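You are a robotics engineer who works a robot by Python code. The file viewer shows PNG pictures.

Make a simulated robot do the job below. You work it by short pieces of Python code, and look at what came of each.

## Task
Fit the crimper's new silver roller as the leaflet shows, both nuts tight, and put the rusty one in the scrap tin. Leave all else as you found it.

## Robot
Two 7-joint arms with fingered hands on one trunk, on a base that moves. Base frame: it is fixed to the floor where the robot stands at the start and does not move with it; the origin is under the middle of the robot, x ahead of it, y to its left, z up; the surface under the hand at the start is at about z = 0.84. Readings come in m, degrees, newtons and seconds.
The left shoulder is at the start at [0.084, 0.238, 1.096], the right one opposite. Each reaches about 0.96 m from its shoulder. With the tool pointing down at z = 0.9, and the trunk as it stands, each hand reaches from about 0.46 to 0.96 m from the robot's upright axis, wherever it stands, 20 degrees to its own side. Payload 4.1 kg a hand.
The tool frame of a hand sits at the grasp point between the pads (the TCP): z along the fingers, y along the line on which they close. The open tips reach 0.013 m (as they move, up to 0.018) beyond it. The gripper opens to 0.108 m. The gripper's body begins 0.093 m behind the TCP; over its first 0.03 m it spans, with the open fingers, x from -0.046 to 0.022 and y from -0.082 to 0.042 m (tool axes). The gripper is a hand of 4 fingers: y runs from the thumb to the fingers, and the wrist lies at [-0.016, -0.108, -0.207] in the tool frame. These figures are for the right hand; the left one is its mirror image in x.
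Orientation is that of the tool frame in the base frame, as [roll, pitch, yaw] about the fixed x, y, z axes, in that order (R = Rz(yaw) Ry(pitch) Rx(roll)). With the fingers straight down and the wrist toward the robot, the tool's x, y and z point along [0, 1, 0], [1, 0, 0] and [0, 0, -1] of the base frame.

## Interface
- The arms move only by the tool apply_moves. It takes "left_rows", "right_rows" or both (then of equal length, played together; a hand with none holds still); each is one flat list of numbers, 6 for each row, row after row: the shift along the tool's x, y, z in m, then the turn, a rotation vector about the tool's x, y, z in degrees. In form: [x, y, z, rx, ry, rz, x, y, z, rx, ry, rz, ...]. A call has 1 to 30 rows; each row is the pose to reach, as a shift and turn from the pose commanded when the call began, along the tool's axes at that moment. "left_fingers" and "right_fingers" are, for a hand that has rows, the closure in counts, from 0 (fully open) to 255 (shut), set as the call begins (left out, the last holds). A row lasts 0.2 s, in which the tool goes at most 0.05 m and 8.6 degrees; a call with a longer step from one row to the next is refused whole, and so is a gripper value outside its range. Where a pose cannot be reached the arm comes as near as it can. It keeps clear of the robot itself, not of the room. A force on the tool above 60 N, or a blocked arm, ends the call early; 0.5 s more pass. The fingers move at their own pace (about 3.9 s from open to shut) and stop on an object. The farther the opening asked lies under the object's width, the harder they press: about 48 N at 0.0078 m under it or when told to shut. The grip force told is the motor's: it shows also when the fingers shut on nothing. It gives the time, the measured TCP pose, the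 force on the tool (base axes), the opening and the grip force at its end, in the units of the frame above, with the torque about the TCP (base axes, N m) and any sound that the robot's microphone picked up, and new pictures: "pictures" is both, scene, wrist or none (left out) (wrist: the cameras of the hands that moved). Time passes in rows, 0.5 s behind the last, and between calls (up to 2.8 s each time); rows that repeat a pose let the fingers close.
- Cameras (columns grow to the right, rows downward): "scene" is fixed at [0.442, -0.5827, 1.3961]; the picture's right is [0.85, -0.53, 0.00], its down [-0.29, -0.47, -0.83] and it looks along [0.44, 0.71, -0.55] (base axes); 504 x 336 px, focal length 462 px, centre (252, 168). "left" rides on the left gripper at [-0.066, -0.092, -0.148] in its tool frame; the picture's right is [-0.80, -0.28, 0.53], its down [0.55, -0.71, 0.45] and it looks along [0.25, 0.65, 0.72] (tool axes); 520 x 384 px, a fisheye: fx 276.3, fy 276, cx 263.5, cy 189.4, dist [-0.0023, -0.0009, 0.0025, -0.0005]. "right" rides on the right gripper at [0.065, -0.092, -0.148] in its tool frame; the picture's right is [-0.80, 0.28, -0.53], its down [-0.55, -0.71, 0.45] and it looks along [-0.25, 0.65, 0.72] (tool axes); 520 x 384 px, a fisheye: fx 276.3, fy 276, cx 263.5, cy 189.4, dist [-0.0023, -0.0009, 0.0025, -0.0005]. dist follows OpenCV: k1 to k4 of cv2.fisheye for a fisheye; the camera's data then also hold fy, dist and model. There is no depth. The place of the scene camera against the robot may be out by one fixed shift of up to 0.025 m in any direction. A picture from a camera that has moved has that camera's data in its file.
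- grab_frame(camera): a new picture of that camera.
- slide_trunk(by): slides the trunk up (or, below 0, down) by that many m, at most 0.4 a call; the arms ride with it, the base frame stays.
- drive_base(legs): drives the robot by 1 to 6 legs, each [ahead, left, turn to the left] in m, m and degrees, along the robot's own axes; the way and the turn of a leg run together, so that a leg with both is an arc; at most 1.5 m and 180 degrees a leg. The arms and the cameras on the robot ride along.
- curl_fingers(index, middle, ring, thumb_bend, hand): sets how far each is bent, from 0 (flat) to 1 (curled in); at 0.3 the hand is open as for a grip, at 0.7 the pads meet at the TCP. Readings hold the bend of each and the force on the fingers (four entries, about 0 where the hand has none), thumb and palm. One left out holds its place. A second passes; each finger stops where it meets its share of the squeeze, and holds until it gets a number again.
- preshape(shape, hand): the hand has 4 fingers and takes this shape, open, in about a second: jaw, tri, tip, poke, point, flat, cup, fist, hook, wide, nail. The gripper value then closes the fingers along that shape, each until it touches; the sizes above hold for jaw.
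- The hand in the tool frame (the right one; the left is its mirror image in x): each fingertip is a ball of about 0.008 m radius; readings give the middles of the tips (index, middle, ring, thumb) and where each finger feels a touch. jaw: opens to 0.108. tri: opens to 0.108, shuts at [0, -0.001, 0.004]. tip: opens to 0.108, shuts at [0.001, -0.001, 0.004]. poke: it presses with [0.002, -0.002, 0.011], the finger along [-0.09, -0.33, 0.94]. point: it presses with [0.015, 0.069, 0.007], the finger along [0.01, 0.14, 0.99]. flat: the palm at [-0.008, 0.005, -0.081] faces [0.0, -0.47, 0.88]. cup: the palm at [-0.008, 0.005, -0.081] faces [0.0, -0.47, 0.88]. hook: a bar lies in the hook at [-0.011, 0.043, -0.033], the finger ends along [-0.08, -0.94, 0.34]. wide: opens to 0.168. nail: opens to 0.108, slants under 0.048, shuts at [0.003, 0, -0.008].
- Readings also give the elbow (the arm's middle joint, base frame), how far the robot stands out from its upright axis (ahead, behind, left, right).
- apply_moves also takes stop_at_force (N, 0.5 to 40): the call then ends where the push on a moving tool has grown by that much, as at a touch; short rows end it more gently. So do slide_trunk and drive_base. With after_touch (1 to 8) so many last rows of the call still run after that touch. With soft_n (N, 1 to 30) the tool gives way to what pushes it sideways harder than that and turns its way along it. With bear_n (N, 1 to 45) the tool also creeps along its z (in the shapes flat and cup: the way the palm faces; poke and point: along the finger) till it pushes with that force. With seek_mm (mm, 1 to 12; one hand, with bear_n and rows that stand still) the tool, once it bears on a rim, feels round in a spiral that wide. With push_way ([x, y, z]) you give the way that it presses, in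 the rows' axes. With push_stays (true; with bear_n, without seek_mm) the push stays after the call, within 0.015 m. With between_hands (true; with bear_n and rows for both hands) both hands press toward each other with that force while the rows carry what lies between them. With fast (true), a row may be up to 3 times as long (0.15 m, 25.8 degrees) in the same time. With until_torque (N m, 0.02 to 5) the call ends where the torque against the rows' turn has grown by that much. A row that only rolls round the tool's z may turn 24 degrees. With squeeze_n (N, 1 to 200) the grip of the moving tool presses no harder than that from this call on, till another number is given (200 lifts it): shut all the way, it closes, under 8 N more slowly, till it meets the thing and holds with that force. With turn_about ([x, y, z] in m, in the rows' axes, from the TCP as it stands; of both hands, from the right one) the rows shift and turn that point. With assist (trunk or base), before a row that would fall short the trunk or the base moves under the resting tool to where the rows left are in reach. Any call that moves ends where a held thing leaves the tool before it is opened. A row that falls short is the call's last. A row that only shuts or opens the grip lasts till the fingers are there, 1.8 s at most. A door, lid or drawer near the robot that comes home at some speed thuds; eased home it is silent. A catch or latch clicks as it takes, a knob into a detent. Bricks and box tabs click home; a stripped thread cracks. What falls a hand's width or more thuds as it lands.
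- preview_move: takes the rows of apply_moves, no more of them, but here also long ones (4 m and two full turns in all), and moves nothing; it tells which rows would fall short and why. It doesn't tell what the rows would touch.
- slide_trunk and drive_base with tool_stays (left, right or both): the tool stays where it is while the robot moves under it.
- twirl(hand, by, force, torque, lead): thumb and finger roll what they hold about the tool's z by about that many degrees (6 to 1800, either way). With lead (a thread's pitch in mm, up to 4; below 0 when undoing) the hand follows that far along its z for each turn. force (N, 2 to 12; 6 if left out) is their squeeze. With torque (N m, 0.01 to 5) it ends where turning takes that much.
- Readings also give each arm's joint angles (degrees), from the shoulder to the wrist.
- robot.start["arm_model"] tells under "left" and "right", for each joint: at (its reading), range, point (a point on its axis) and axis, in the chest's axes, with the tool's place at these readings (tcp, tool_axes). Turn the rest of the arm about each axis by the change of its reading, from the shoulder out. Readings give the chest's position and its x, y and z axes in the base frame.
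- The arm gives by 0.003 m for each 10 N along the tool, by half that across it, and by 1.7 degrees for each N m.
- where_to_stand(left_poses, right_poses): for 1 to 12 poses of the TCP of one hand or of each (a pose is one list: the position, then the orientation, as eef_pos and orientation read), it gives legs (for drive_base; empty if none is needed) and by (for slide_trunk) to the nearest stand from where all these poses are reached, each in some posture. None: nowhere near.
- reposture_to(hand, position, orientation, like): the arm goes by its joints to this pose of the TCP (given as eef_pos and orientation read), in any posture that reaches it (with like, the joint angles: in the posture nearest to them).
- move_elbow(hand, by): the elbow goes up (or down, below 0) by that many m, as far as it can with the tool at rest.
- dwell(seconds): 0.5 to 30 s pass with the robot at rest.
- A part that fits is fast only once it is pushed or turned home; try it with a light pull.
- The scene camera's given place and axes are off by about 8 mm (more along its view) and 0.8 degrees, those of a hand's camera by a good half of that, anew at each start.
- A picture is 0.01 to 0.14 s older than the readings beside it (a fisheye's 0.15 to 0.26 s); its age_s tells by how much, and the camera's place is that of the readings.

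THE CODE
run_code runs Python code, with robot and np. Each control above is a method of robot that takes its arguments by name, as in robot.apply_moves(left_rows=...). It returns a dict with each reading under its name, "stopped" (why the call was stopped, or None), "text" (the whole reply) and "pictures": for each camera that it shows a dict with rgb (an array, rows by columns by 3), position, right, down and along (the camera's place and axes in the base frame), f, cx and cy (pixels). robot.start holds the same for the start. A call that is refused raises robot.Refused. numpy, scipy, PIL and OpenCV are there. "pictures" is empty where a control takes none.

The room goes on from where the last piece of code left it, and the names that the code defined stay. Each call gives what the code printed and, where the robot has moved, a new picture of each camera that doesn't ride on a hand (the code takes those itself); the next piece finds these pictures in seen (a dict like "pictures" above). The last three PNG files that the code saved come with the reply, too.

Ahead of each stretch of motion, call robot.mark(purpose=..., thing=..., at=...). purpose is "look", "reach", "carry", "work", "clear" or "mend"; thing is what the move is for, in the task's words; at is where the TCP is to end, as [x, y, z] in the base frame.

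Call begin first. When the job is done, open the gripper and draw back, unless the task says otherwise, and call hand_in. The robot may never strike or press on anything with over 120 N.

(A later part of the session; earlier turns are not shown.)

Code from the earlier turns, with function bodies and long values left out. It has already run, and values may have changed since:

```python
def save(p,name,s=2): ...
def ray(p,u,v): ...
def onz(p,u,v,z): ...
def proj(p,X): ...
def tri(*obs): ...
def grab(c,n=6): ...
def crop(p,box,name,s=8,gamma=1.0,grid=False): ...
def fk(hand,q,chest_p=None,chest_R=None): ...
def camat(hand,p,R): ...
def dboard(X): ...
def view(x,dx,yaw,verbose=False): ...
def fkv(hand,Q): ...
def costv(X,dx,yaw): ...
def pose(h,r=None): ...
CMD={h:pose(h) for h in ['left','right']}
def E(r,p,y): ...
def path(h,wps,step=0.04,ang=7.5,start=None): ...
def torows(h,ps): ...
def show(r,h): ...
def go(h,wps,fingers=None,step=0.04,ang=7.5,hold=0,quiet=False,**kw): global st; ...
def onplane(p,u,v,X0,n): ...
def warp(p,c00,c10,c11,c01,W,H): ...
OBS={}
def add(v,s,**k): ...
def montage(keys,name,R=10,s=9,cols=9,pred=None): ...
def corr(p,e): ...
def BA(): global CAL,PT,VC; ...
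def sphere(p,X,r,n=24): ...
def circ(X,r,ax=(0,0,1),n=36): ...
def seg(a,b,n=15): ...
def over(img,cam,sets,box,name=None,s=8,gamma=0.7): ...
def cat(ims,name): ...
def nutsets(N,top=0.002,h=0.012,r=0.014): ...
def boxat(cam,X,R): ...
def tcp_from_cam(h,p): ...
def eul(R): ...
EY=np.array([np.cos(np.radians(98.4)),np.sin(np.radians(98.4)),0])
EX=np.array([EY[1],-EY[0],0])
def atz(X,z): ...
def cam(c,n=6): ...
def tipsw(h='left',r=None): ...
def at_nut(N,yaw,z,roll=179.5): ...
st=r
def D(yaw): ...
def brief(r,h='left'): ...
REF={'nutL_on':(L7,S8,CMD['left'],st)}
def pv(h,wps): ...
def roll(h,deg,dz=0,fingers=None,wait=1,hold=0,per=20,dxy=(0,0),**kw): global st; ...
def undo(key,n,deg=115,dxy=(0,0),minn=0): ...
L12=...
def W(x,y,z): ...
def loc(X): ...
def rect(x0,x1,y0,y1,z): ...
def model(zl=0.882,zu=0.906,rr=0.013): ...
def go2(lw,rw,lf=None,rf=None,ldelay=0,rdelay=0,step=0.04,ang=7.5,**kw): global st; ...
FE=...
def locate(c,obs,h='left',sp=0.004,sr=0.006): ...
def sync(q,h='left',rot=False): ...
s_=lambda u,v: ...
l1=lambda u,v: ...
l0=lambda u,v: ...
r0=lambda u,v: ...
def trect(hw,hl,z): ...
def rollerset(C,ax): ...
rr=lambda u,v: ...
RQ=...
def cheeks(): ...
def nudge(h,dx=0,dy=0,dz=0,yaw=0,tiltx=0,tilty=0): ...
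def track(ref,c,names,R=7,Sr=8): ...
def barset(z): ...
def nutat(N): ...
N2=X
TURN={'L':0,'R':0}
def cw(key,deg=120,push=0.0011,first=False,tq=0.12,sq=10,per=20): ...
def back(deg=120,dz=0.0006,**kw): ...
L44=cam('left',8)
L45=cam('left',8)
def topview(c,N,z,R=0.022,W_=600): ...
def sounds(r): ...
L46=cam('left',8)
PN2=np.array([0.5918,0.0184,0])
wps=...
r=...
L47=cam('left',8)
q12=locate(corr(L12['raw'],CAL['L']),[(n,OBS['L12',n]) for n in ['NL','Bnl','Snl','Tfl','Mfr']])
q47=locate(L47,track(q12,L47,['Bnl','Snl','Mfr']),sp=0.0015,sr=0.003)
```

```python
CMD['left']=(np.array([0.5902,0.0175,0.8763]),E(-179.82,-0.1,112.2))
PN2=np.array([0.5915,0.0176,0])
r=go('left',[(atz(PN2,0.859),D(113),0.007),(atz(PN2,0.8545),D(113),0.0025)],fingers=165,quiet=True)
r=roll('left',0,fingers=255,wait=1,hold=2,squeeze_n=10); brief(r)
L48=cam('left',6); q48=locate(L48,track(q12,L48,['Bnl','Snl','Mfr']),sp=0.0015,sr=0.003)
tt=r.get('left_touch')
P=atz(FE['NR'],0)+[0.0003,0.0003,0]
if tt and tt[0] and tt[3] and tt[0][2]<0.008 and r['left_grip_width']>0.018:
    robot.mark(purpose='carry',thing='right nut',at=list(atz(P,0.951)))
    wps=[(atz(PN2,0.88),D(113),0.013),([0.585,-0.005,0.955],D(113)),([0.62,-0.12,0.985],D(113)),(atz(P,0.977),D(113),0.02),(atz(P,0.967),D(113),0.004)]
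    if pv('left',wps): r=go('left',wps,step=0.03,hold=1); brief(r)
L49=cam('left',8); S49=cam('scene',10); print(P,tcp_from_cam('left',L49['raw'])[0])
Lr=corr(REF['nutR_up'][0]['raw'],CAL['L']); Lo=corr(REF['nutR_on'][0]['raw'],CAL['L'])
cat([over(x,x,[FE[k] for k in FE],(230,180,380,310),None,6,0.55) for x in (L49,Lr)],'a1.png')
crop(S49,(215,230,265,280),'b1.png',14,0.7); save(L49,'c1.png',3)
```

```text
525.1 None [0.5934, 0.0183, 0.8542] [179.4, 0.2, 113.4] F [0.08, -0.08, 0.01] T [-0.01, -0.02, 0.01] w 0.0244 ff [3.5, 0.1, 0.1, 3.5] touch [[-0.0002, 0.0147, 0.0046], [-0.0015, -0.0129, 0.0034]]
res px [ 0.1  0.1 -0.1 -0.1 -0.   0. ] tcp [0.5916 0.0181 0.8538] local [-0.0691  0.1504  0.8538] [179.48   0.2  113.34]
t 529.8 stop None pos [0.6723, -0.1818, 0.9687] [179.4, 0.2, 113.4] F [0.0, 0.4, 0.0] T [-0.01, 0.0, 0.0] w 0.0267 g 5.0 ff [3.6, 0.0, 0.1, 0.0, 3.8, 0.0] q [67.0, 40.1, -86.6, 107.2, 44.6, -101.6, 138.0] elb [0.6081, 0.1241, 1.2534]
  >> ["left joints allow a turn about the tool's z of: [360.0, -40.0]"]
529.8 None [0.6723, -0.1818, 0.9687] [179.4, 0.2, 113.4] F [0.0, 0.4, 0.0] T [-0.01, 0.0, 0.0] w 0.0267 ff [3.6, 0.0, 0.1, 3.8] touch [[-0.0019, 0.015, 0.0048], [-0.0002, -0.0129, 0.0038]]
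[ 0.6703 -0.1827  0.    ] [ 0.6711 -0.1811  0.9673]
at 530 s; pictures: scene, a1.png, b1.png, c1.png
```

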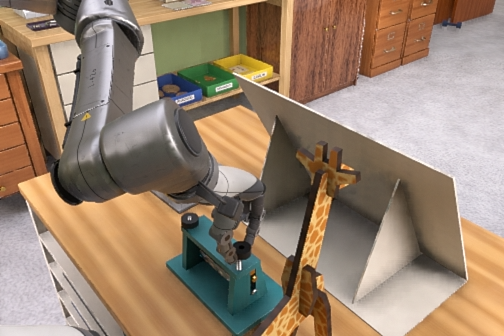

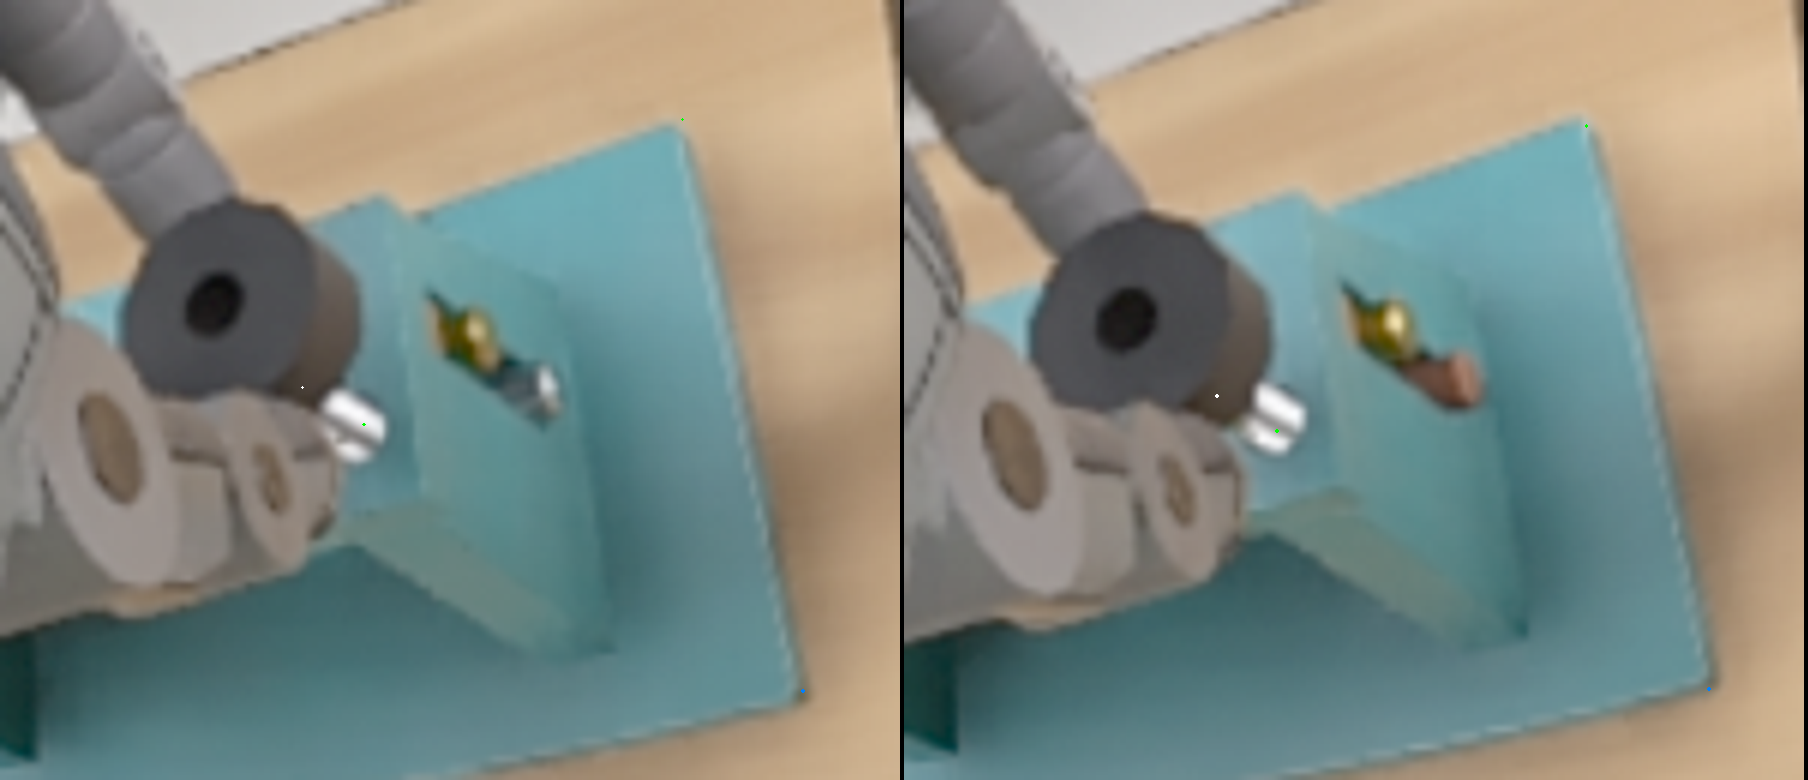

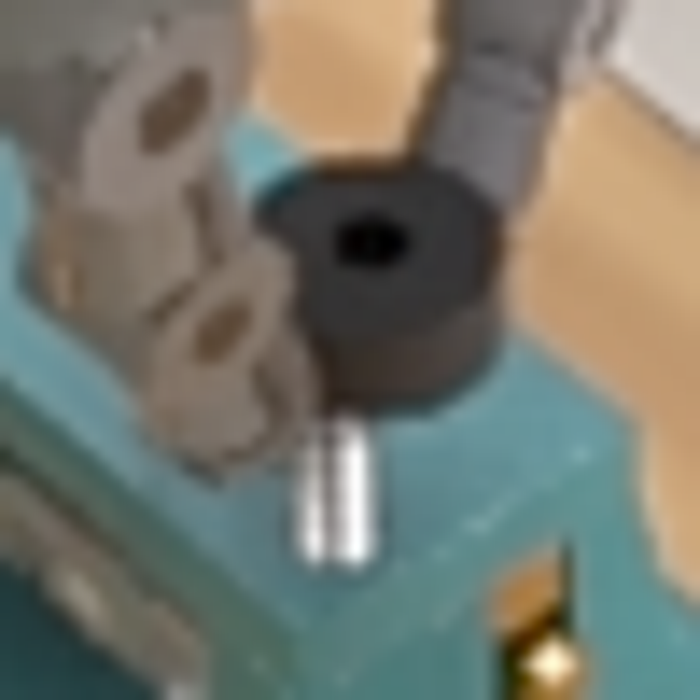

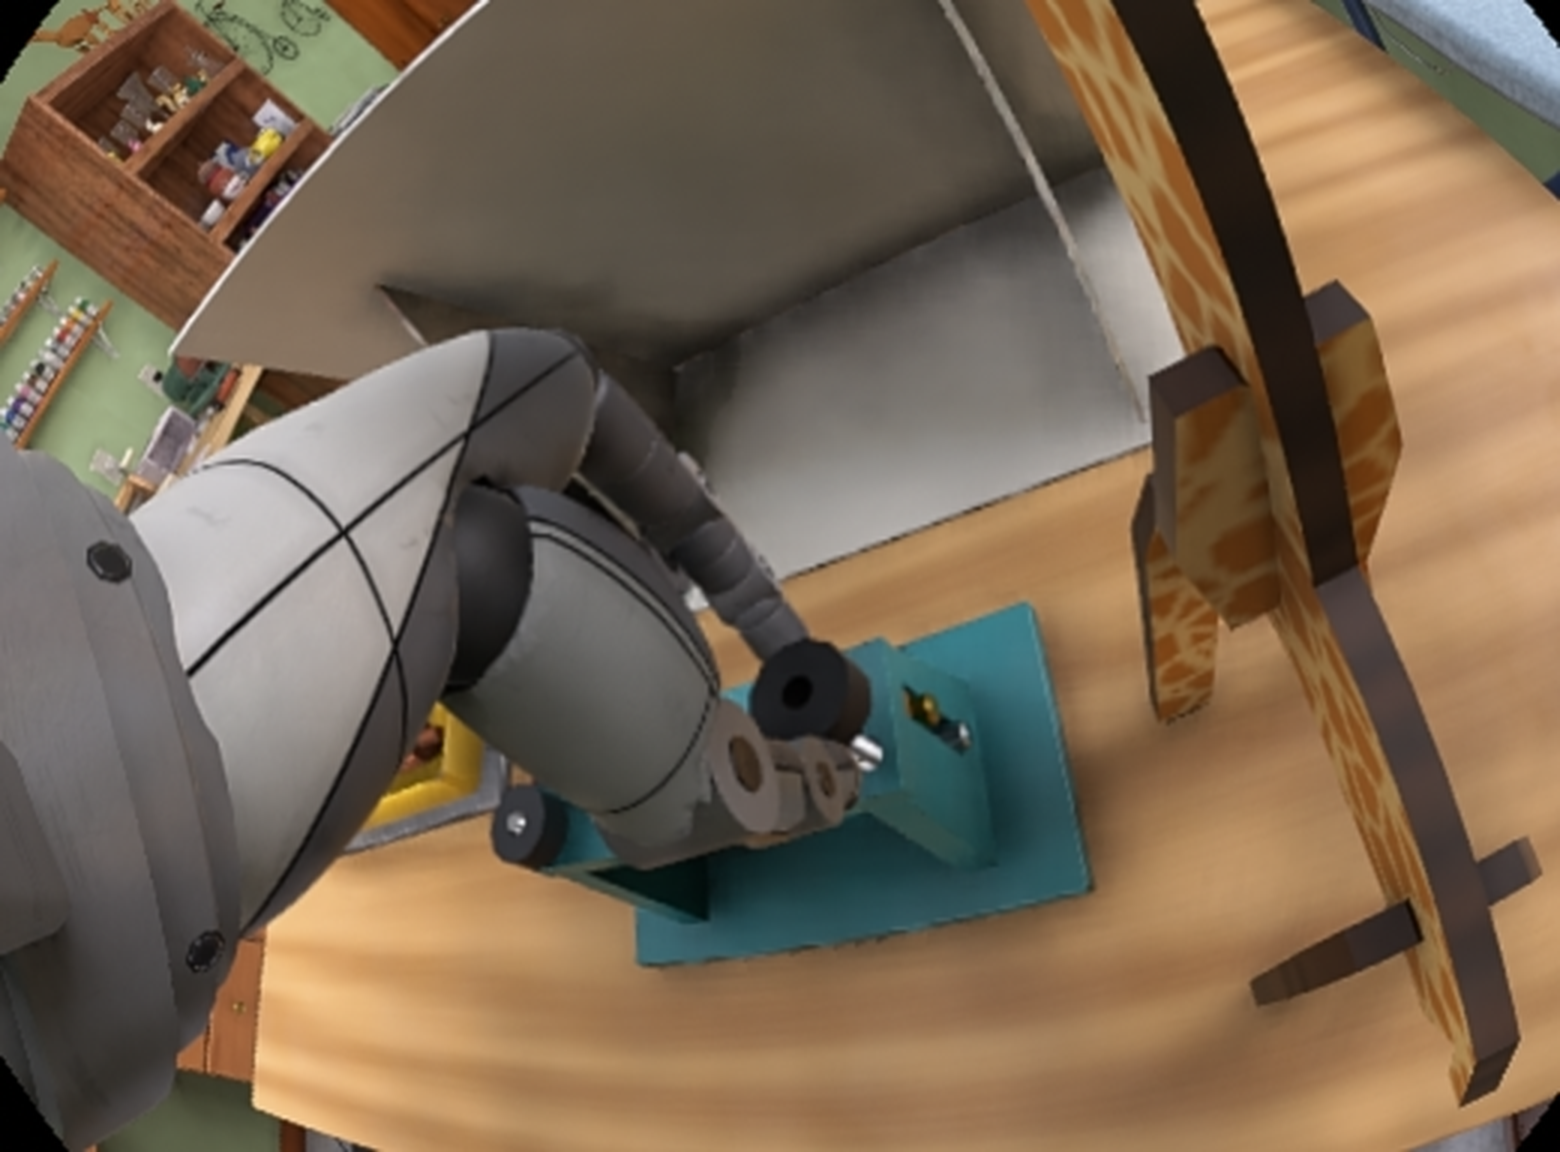

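```python
q49=locate(L49,[('Bfr',(230+679/6,180+121/6)),('Bnr',(230+797/6,180+696/6)),('Bnl',(636/3,962/3)),('F2',(1143/3,421/3)),('NRb',(230+360/6,180+432/6)),('NL',(513/3,821/3))],sp=0.002,sr=0.004)
hole=(230+214/6,180+304/6)
Xg=onz(q48,*hole,0.8542); p,R=q48['tcp']; nt=R.T@(Xg-p); print('nut at grasp',Xg,'in tool',nt)
p,R=q49['tcp']; Xn=p+R@nt; print('nut now',loc(Xn),'stud',loc(FE['NR']))
X,e=tri((q49,*hole),(VC['S'],215+371/14,230+241/14)); print('tri',loc(X),e,'scene on z',loc(onz(VC['S'],215+371/14,230+241/14,Xn[2])),proj(VC['S'],FE['NR'])*14-np.array([215,230])*14)
```

```text
res px [-0.4  0.4 -0.2  0.   0.2  0.5  0.5 -0.5 -0.4 -0.4  0.4  0. ] tcp [ 0.6719 -0.1816  0.9669] local [-0.0189 -0.0588  0.9669] [179.47   0.42 113.41]
nut at grasp [0.5947 0.0172 0.8542] in tool [-0.0021  0.0024 -0.0003]
nut now [-0.0161 -0.0602  0.9672] stud [-0.021  -0.06    0.9482]
tri [-0.0156 -0.0598  0.9665] [0.00010439565336922738, 0.0001043956533693806] scene on z [-0.0159 -0.0604  0.9672] [330.7937 406.6386]
at 530 s; pictures: none, as the robot has not moved
```

```python
CMD['left']=(np.array([0.6719,-0.1816,0.9672]),E(179.45,0.3,113.4))
P=atz(CMD['left'][0],0)-0.0047*EX+0.0003*EY
r=go('left',[(atz(P,0.9645),D(113))],step=0.003,hold=1); brief(r)
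L50=cam('left',8); S50=cam('scene',10); R50=cam('right',10)
q50=locate(L50,track(q49,L50,['Bfr','Bnr','Bnl','F2','NL']),sp=0.002,sr=0.004)
p,R=q50['tcp']; Xn=p+R@nt; print('nut now',loc(Xn),'stud',loc(FE['NR']))
RQ3=locate(R50,track(RQ,R50,['Bfr','Bnr','Bnl','Snl']),h='right')
ss=nutat(atz(FE['NR'],Xn[2]))+[circ(FE['NRb'],0.0032)]
cat([over(L50,q50,ss,(235,195,315,275),None,8,0.55),over(S50,VC['S'],ss,(220,232,260,277),None,14),over(R50,RQ3,ss,(160,15,200,60),None,14)],'a1.png')
```

```text
t 530.6 stop None pos [0.6673, -0.1815, 0.965] [-179.8, 0.0, 113.0] F [0.5, 0.1, 0.1] T [0.01, -0.03, 0.01] w 0.0267 g 4.7 ff [3.7, 0.0, 0.1, 0.1, 3.7, 0.1] q [66.8, 40.1, -86.5, 107.6, 44.8, -101.4, 137.8] elb [0.6065, 0.1252, 1.2504]
  >> ["left joints allow a turn about the tool's z of: [360.0, -40.0]"]
530.6 None [0.6673, -0.1815, 0.965] [-179.8, 0.0, 113.0] F [0.5, 0.1, 0.1] T [0.01, -0.03, 0.01] w 0.0267 ff [3.7, 0.0, 0.1, 3.7] touch [[-0.0022, 0.0157, 0.003], [-0.0009, -0.0121, 0.003]]
res px [ 0.3  0.1 -0.1  0.1  0.3 -0.  -0.5 -0.3 -0.  -0. ] tcp [ 0.6678 -0.1815  0.965 ] local [-0.0229 -0.0581  0.965 ] [179.84   0.13 113.  ]
nut now [-0.0201 -0.0595  0.9654] stud [-0.021  -0.06    0.9482]
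res px [ 0.2 -0.1 -0.1  0.2 -0.1 -0.1  0.  -0.1] tcp [ 0.4176 -0.3316  1.0013] local [-0.2924 -0.1701  1.0013] [-179.92   -0.     79.98]
at 531 s; pictures: scene, a1.png
```

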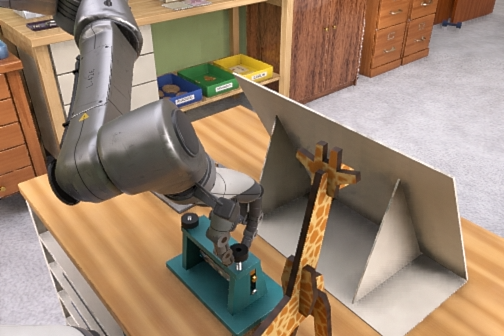

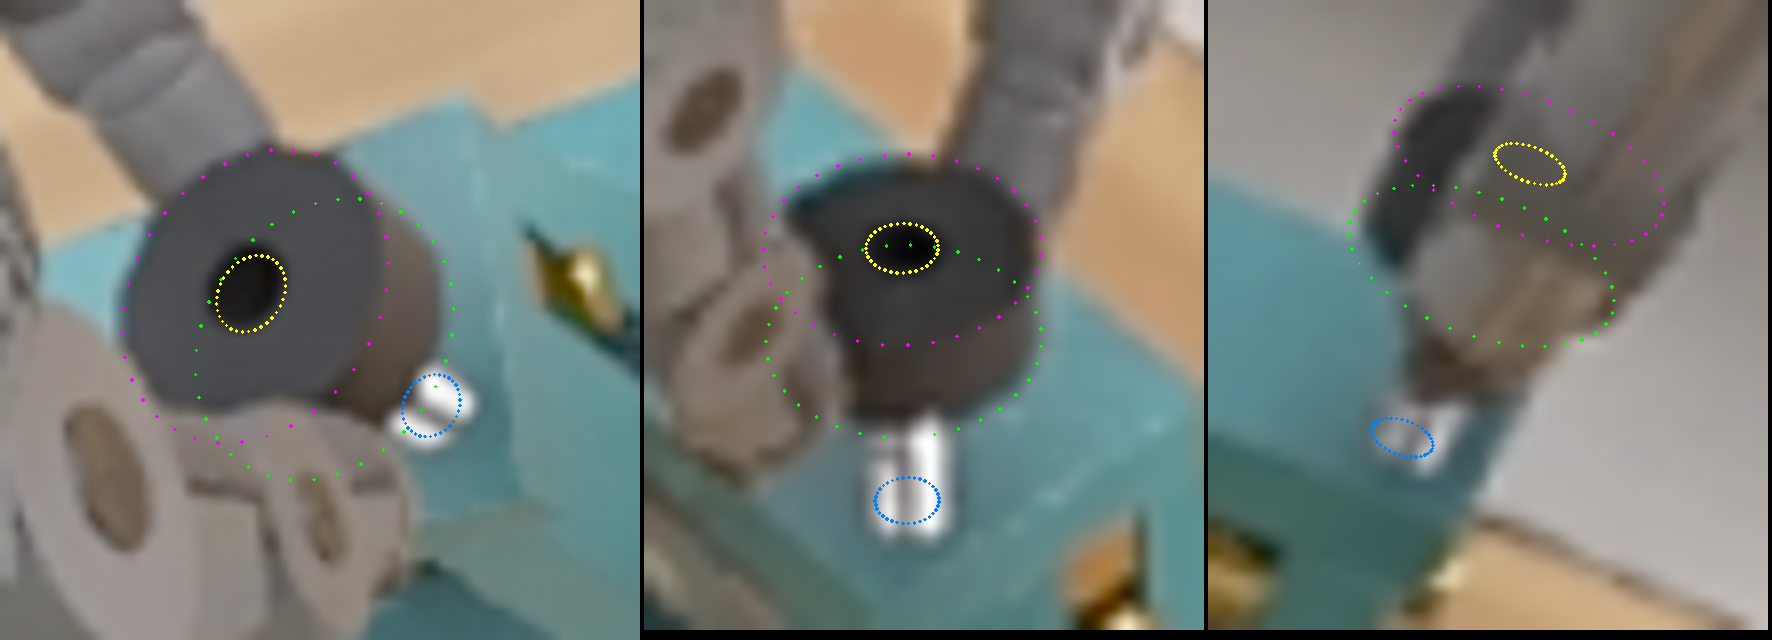

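```python
P=P-0.0007*EX-0.0004*EY
r=go('left',[(atz(P,0.9635),D(113),0.002),(atz(P,0.948),D(113),0.002)],stop_at_force=2.5); brief(r)
L51=cam('left',8); S51=cam('scene',10)
cat([over(x,x,[],(230,190,330,310),None,6,0.55) for x in (L51,Lo)]+[crop(S51,(215,230,265,280),None,12,0.7)],'a1.png')
```

```text
t 533.1 stop stopped in row 9 (left hand): the force on the tool changed by as much as was asked; the commanded pose now lies on the row's line, as far along as the tool got pos [0.6668, -0.1827, 0.9525] [-179.9, 0.0, 113.0] F [0.9, 1.6, 1.1] T [-0.04, -0.05, 0.02] w 0.0248 g 7.1 ff [6.3, 0.0, 0.0, 0.1, 5.4, 0.0] q [65.7, 39.3, -87.0, 106.2, 43.5, -100.5, 137.8] elb [0.6039, 0.1237, 1.2416]
  >> ["left joints allow a turn about the tool's z of: [360.0, -40.0]", "stopped in row 9 (left hand): the force on the tool changed by as much as was asked; the commanded pose now lies on the row's line, as far along as the tool got"]
533.1 stopped in row 9 (left hand): the force on the tool changed by as much as was asked; the commanded pose now lies on the row's line, as far along as the tool got [0.6668, -0.1827, 0.9525] [-179.9, 0.0, 113.0] F [0.9, 1.6, 1.1] T [-0.04, -0.05, 0.02] w 0.0248 ff [6.3, 0.0, 0.0, 5.4] touch [[-0.0015, 0.0161, 0.0048], [-0.0004, -0.0125, 0.0032]]
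at 533 s; pictures: scene, a1.png
```

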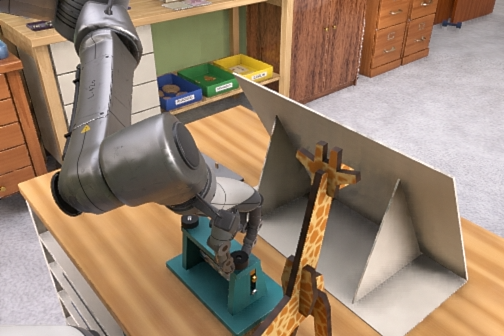

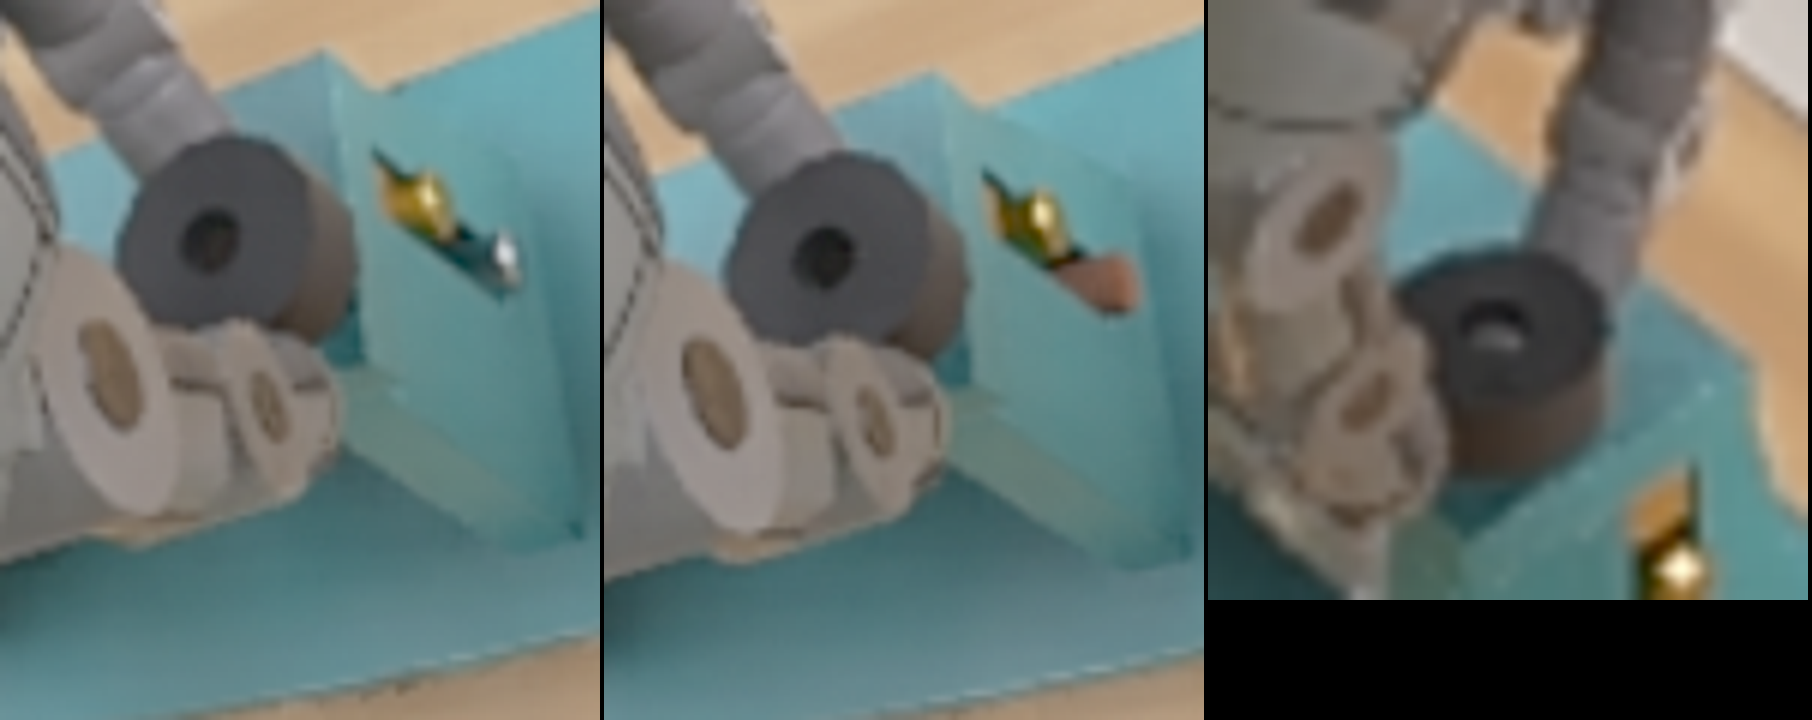

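```python
A=np.array([0.6699,-0.1831,0]); off=np.array([-0.001,0.002,0])
CMD['left']=(atz(A,0.9523)-D(113)@off,D(113))
robot.mark(purpose='work',thing='right nut',at=list(atz(A,0.947)))
wps=[(atz(A,0.9523-0.0011*s)-D(113-115*s)@off,D(113-115*s)) for s in np.linspace(0,1,15)[1:]]
r=go('left',wps,ang=8.5,quiet=True,until_torque=0.15); brief(r); TURN['R']=115
if not r['stopped']:
    d=(A-CMD['left'][0])[:2]
    for i in range(4):
        back(115,dz=-0.0003 if i==0 else 0.0005,dxy=tuple(d) if i==0 else (0,0)); r=cw('R',115,push=0.001)
        if r['stopped'] or np.hypot(*r['left_wrist_force'][:2])>7: break
L52=cam('left',8); S52=cam('scene',10); print(CMD['left'][0])
cat([over(x,x,[],(230,190,330,310),None,6,0.55) for x in (L52,)]+[crop(S52,(215,230,265,280),None,12,0.7)],'a1.png')
```

```text
536.4 None [0.6708, -0.1806, 0.9499] [179.8, 0.0, -2.1] F [2.9, -3.2, 1.0] T [-0.06, -0.02, 0.03] w 0.0248 ff [9.6, 0.0, 0.1, 6.4] touch [[0.001, 0.0158, 0.0038], [-0.0004, -0.0112, 0.0025]]
230 542.9 None [0.669, -0.1824, 0.9484] [-179.9, 0.0, -2.4] F [1.4, -2.2, 1.0] T [0.0, -0.03, 0.03] w 0.0239 ff [9.4, 0.1, 0.0, 7.3] touch [[-0.0003, 0.0138, 0.0038], [0.001, -0.0136, 0.0022]]
346 548.9 None [0.6698, -0.1835, 0.9485] [179.9, -0.1, -2.3] F [1.6, -1.8, -0.3] T [-0.08, 0.02, 0.0] w 0.0218 ff [9.8, 0.1, 0.1, 7.3] touch [[-0.0001, 0.0137, 0.0052], [0.0008, -0.0136, 0.0035]]
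461 554.9 None [0.6696, -0.1842, 0.9479] [-179.8, 0.2, -2.0] F [-0.9, -0.8, -0.7] T [-0.02, -0.02, 0.01] w 0.0222 ff [9.1, 0.1, 0.1, 7.5] touch [[0.0003, 0.0135, 0.0041], [0.0004, -0.0137, 0.0029]]
576 561.0 None [0.6695, -0.1843, 0.9461] [179.8, 0.2, -2.1] F [-2.2, -1.0, 0.8] T [0.0, -0.02, 0.07] w 0.0241 ff [9.0, 0.0, 0.0, 8.0] touch [[-0.0001, 0.0141, 0.0042], [0.0013, -0.0151, 0.0026]]
[ 0.6699 -0.1831  0.9484]
at 561 s; pictures: scene, a1.png
```

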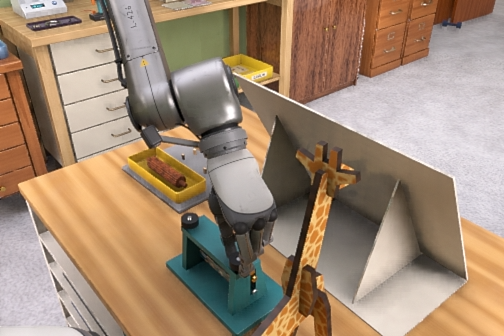

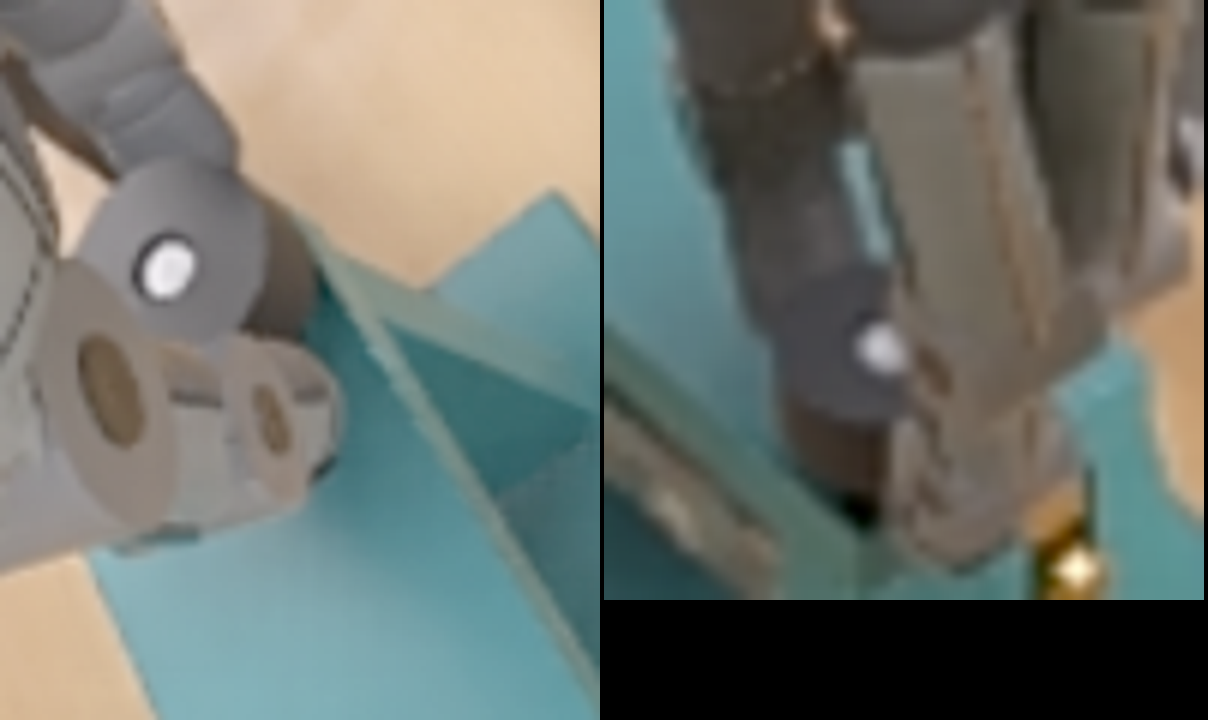

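```python
print(TURN, CMD['left'])
p=cam('left',3); q=cam('right',3); s=cam('scene',3)
save(p,'l.png',2); crop(q,(55,0,195,120),'r.png',6); crop(s,(140,150,300,300),'s.png',6)
print(st['text'] if 'text' in st else st)
```

```text
{'L': np.float64(1359.1), 'R': np.float64(575.8)} (array([ 0.6699, -0.1831,  0.9484]), array([[ 0.9994, -0.0349, -0.    ],
       [-0.0349, -0.9994, -0.    ],
       [ 0.    ,  0.    , -1.    ]]))
t: 561.0
left_eef_pos: [0.6695, -0.1843, 0.9461]
left_orientation: [179.8, 0.2, -2.1]
left_wrist_force: [-2.2, -1.0, 0.8]
left_ft_torque: [0.0, -0.02, 0.07]
left_grip_width: 0.0241
left_grasp_force: 8.7
left_shape: tip
left_bend: [0.62, 1.0, 1.0, 0.62]
left_finger forces: [9.0, 0.0, 0.0, 0.0, 8.0, 0.1]
left_fingertips: [[-0.0001, 0.019, 0.0047], [0.0092, -0.0026, -0.0624], [0.0266, -0.0039, -0.0712], [0.0011, -0.0195, 0.0021]]
left_touch: [[-0.0001, 0.0141, 0.0042], -, -, [0.0013, -0.0151, 0.0026]]
left_joint angles: [86.8, 54.7, -121.2, 104.3, 63.7, -5.9, 25.4]
left_elbow: [0.6216, 0.1782, 1.3861]
right_eef_pos: [0.4192, -0.3321, 1.0013]
right_orientation: [-179.9, 0.1, 80.1]
right_wrist_force: [-0.5, 0.2, 0.7]
right_ft_torque: [-0.01, 0.0, 0.0]
right_grip_width: 0.0594
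right_grasp_force: 0.1
right_shape: tri
right_bend: [0.48, 0.48, 0.95, 0.48]
right_finger forces: [0.0, 0.0, 0.0, 0.0, 0.1, 0.1]
right_fingertips: [[0.0098, 0.037, 0.0046], [-0.0093, 0.0368, 0.0035], [-0.0272, -0.0079, -0.0602], [-0.0039, -0.0385, 0.0034]]
right_joint angles: [64.0, 54.7, -72.4, 126.8, -139.2, 71.4, -108.7]
right_elbow: [0.1329, -0.6056, 1.282]
left joints allow a turn about the tool's z of: [0.0, 0.0]
trunk travel left (down, up): [-0.84, 0.1]
robot x, y, heading: [0.0395, 0.0004, -30.0]
stands out: [0.694, 0.289, 0.528, 0.545]
chest position: [0.0462, -0.0063, 1.3323]
chest axes: [[0.8647, -0.5023, -0.0043], [0.5023, 0.8647, 0.0013], [0.003, -0.0033, 1.0]]
at 561 s; pictures: l.png, r.png, s.png
```

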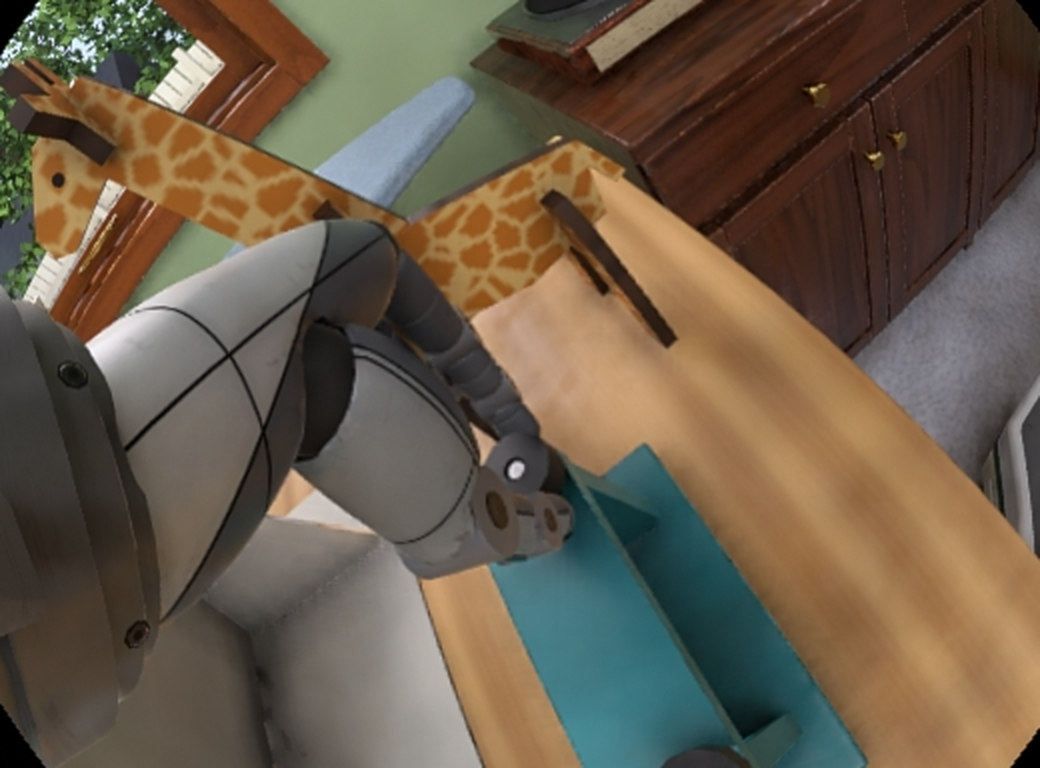

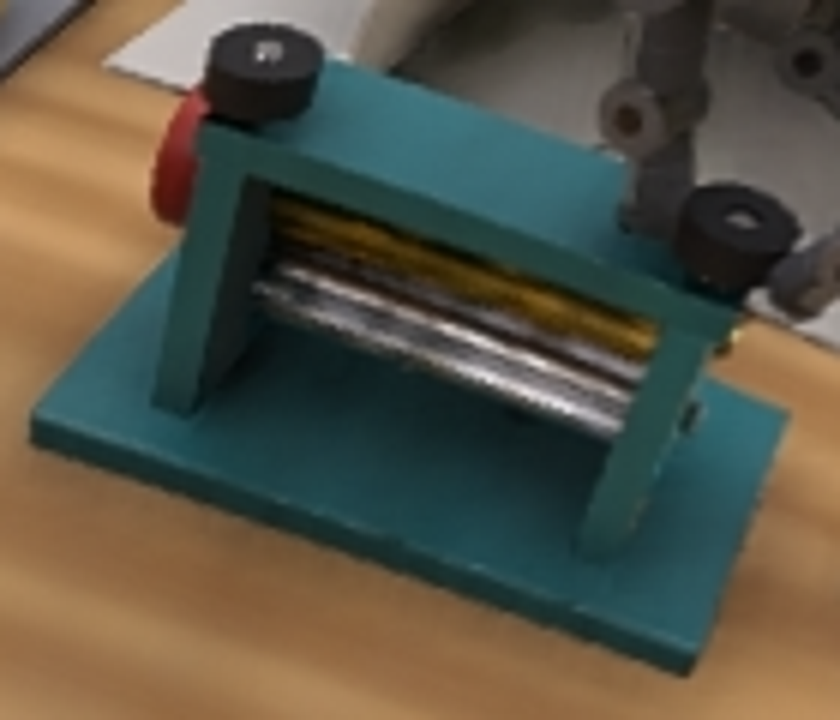

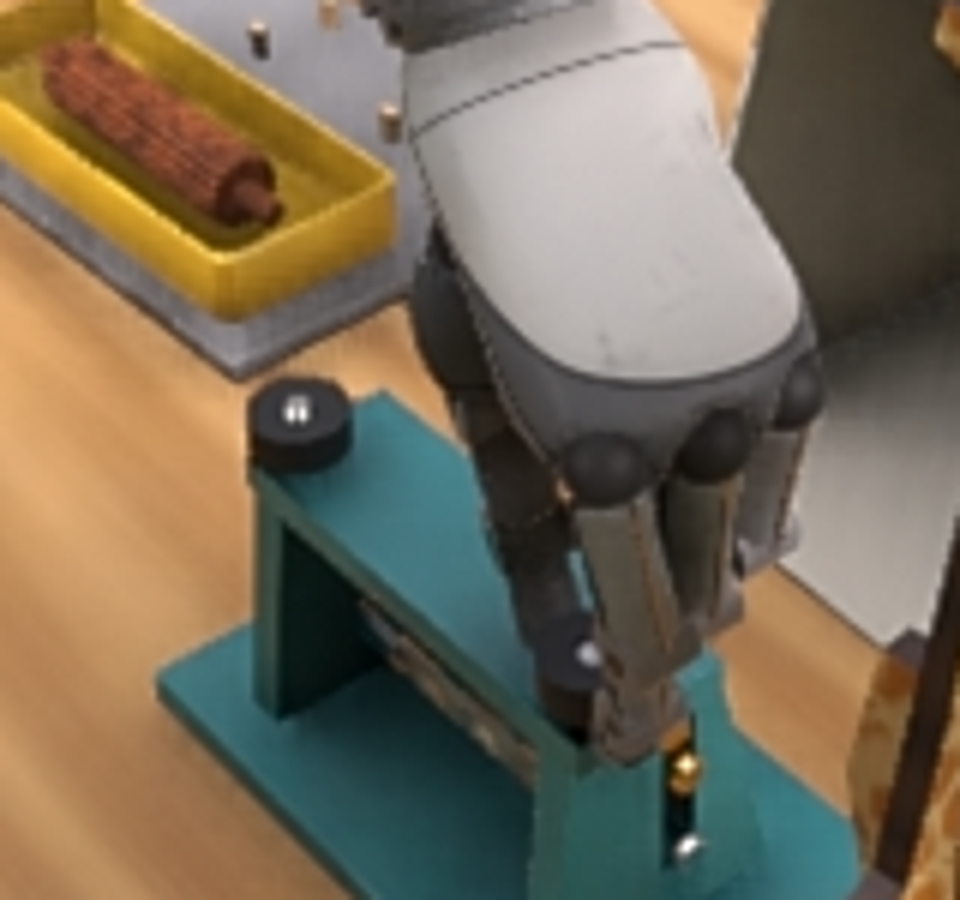

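```python
robot.mark(purpose='work',thing='right nut',at=[0.6699,-0.1831,0.948])
for i in range(3):
    r=back(115,dz=0.0007); brief(r)
    if r['stopped']: print(sounds(r)); break
    r=cw('R',115,push=0.0007,per=20,sq=10)
    if r['stopped']: print(sounds(r)); break
p=cam('left',3); q=cam('right',3)
crop(p,(200,180,330,300),'l.png',6); crop(q,(55,0,195,120),'r.png',6)
```

```text
563.8 None [0.6698, -0.1828, 0.9478] [-179.7, 0.0, 112.9] F [0.3, 0.3, -1.0] T [0.02, -0.03, 0.03] w 0.0383 ff [0.1, 0.1, 0.0, 0.0] touch []
691 567.2 None [0.671, -0.1823, 0.9465] [179.8, 0.3, -2.0] F [-0.6, -0.8, 0.0] T [-0.03, 0.0, 0.0] w 0.0254 ff [6.0, 0.1, 0.1, 4.5] touch [[0.0005, 0.0146, 0.0044], [0.001, -0.0129, 0.0029]]
570.3 None [0.6701, -0.1814, 0.9485] [-179.6, -0.1, 113.1] F [-0.4, 0.2, 0.1] T [0.01, 0.0, -0.02] w 0.0363 ff [0.0, 0.0, 0.1, 0.1] touch []
806 573.8 None [0.6702, -0.1837, 0.9472] [179.9, 0.2, -2.2] F [-2.0, -2.5, 0.3] T [-0.04, -0.02, -0.02] w 0.0218 ff [5.8, 0.0, 0.0, 3.7] touch [[0.0, 0.0136, 0.0051], [0.0015, -0.0126, 0.0033]]
576.7 None [0.6708, -0.1826, 0.9469] [-179.7, 0.2, 113.0] F [0.4, 0.4, 0.8] T [0.0, -0.08, 0.01] w 0.0392 ff [0.0, 0.0, 0.0, 0.0] touch []
921 580.2 None [0.6702, -0.1824, 0.9468] [-179.9, 0.3, -2.2] F [0.6, -1.8, 0.4] T [-0.01, 0.02, 0.01] w 0.022 ff [9.4, 0.0, 0.0, 7.7] touch [[0.0005, 0.0142, 0.0038], [0.0004, -0.0126, 0.0031]]
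at 580 s; pictures: scene, l.png, r.png
```

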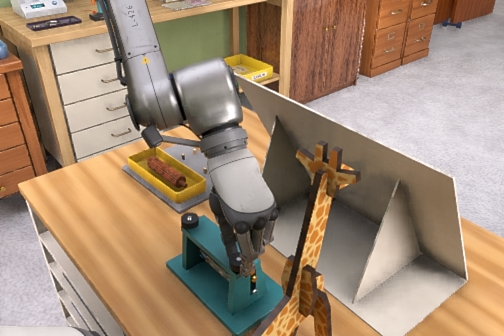

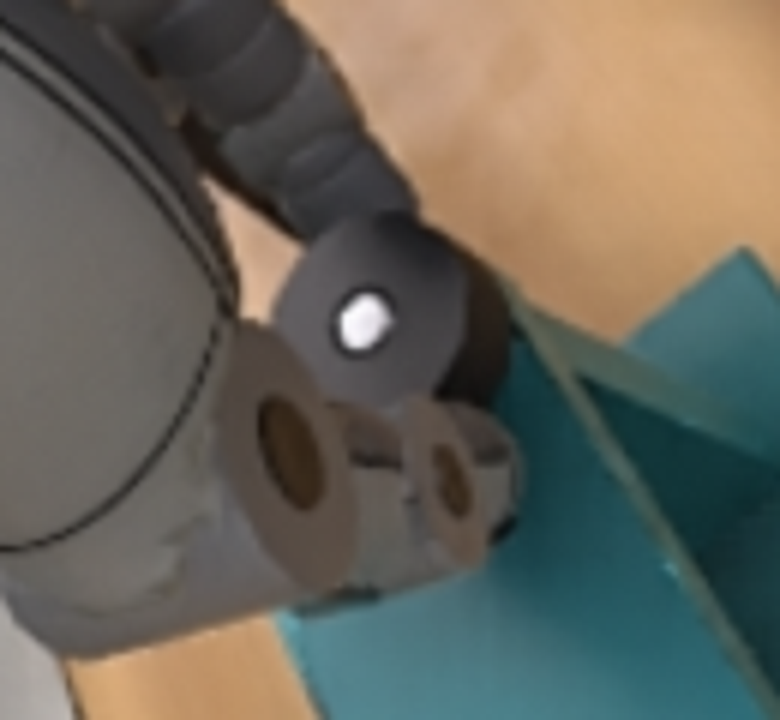

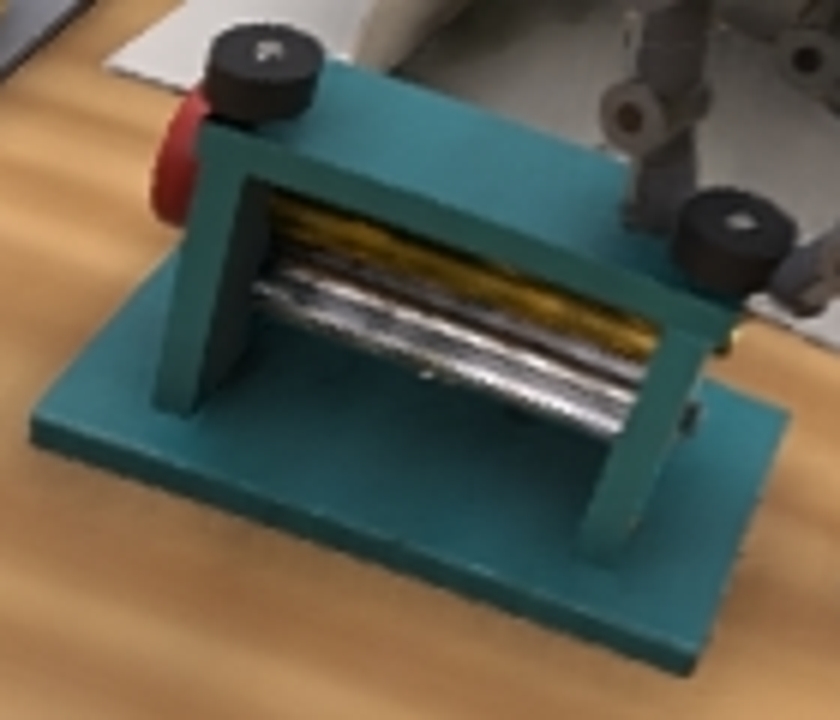

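```python
robot.mark(purpose='work',thing='right nut',at=[0.6699,-0.1831,0.948])
for i in range(5):
    r=back(115,dz=0.0006)
    if r['stopped']: brief(r); print(sounds(r)); break
    late=TURN['R']>1030
    r=cw('R',115,push=0.0007,per=10 if late else 20,sq=12 if late else 10)
    if r['stopped'] or abs(r['left_ft_torque'][2])>0.12: print(sounds(r)); break
p=cam('left',3); q=cam('right',3)
crop(p,(200,180,330,300),'l.png',6); crop(q,(55,0,195,120),'r.png',6)
print(CMD['left'][0],eul(CMD['left'][1]))
```

```text
1036 586.5 None [0.6707, -0.182, 0.9465] [179.9, 0.3, -2.3] F [-0.7, -3.1, 0.5] T [-0.04, -0.01, 0.01] w 0.0226 ff [8.9, 0.0, 0.1, 5.7] touch [[-0.001, 0.0141, 0.0044], [0.0016, -0.014, 0.0029]]
1152 593.9 None [0.6708, -0.1827, 0.947] [179.9, 0.1, -2.1] F [0.4, -1.6, 0.6] T [0.0, 0.0, 0.04] w 0.0232 ff [8.3, 0.1, 0.0, 5.8] touch [[-0.0011, 0.0139, 0.0043], [0.0025, -0.0141, 0.0032]]
1267 601.1 None [0.6713, -0.1838, 0.9463] [179.5, 0.1, -2.3] F [3.8, -2.0, -0.5] T [-0.06, -0.04, 0.08] w 0.0206 ff [12.2, 0.1, 0.0, 9.7] touch [[-0.0001, 0.0149, 0.0044], [-0.0009, -0.0134, 0.0023]]
1306 607.1 stopped in row 5 (left hand): the torque grew by the amount asked; the commanded pose is now the measured one [0.6702, -0.1817, 0.9472] [-179.7, -0.3, 73.8] F [0.2, 1.4, 0.5] T [0.0, -0.03, 0.04] w 0.0245 ff [10.6, 0.0, 0.0, 10.3] touch [[-0.0006, 0.014, 0.0034], [0.0009, -0.0128, 0.0035]]
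['stopped in row 5 (left hand): the torque grew by the amount asked; the commanded pose is now the measured one']
[ 0.6699 -0.1831  0.9485] [180.    0.   73.8]
at 607 s; pictures: scene, l.png, r.png
```

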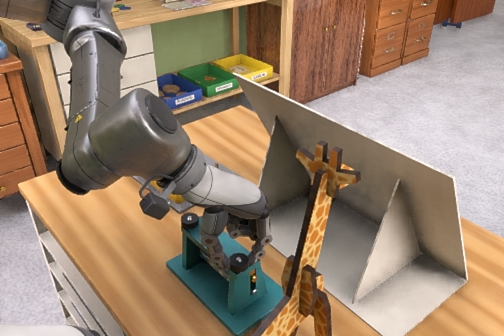

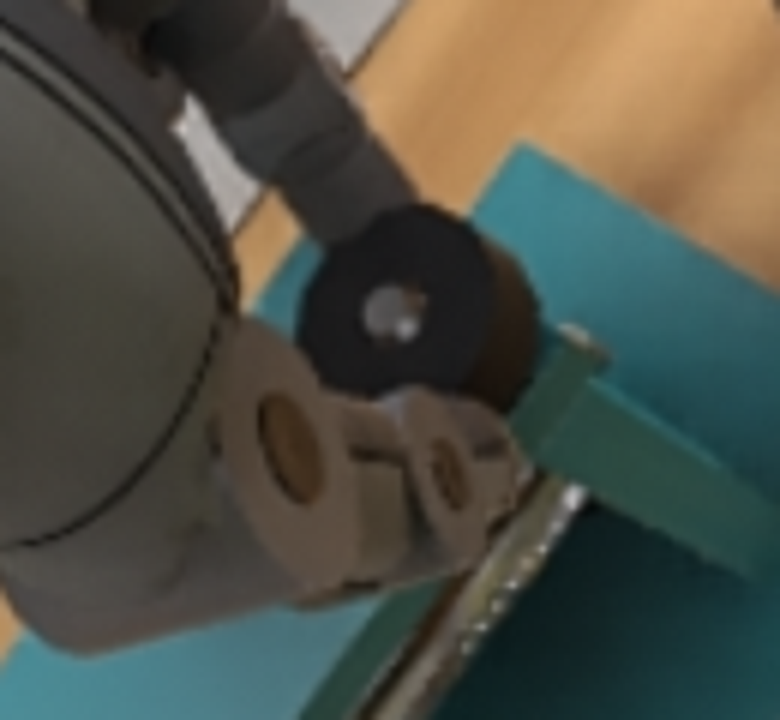

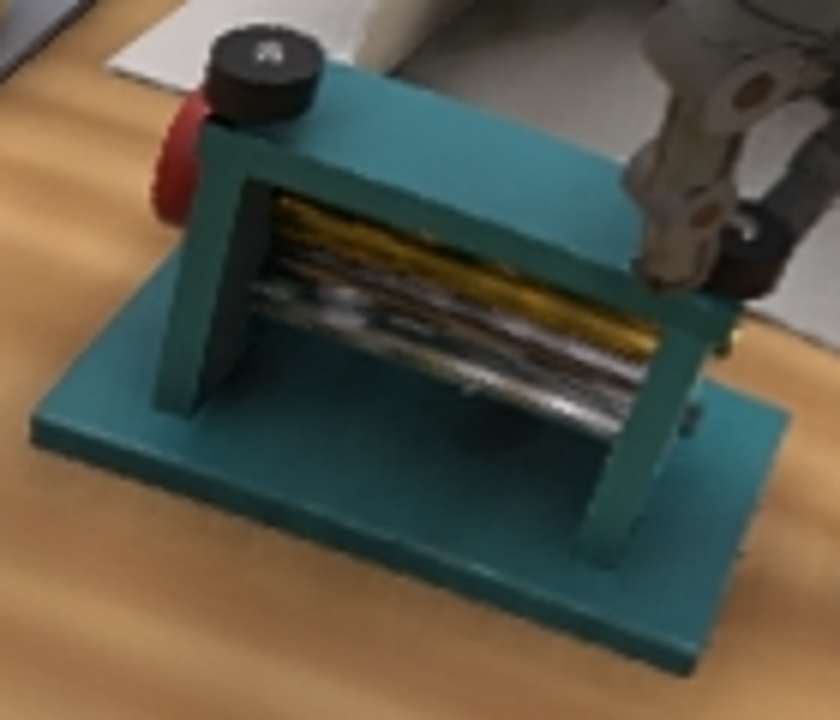

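```python
robot.mark(purpose='work',thing='right nut',at=[0.6699,-0.1831,0.948])
y0=eul(CMD['left'][1])[2]
r=roll('left',-60,dz=-0.0002,fingers=255,squeeze_n=16,wait=2,per=4,hold=1,until_torque=0.2)
brief(r); print(sounds(r)); TURN['R']+=y0-r['left_orientation'][2]; print(TURN)
p=cam('left',3); q=cam('right',3)
crop(p,(200,180,330,300),'l.png',6); crop(q,(55,0,195,120),'r.png',6)
```

```text
613.2 None [0.6719, -0.1818, 0.9473] [-179.9, -0.4, 14.0] F [5.4, 0.4, -0.3] T [-0.03, -0.01, 0.05] w 0.0226 ff [14.4, 0.1, 0.0, 13.4] touch [[-0.0003, 0.0139, 0.0036], [0.0004, -0.0136, 0.0035]]
[]
{'L': np.float64(1359.1), 'R': np.float64(1365.8999999999999)}
at 613 s; pictures: scene, l.png, r.png
```

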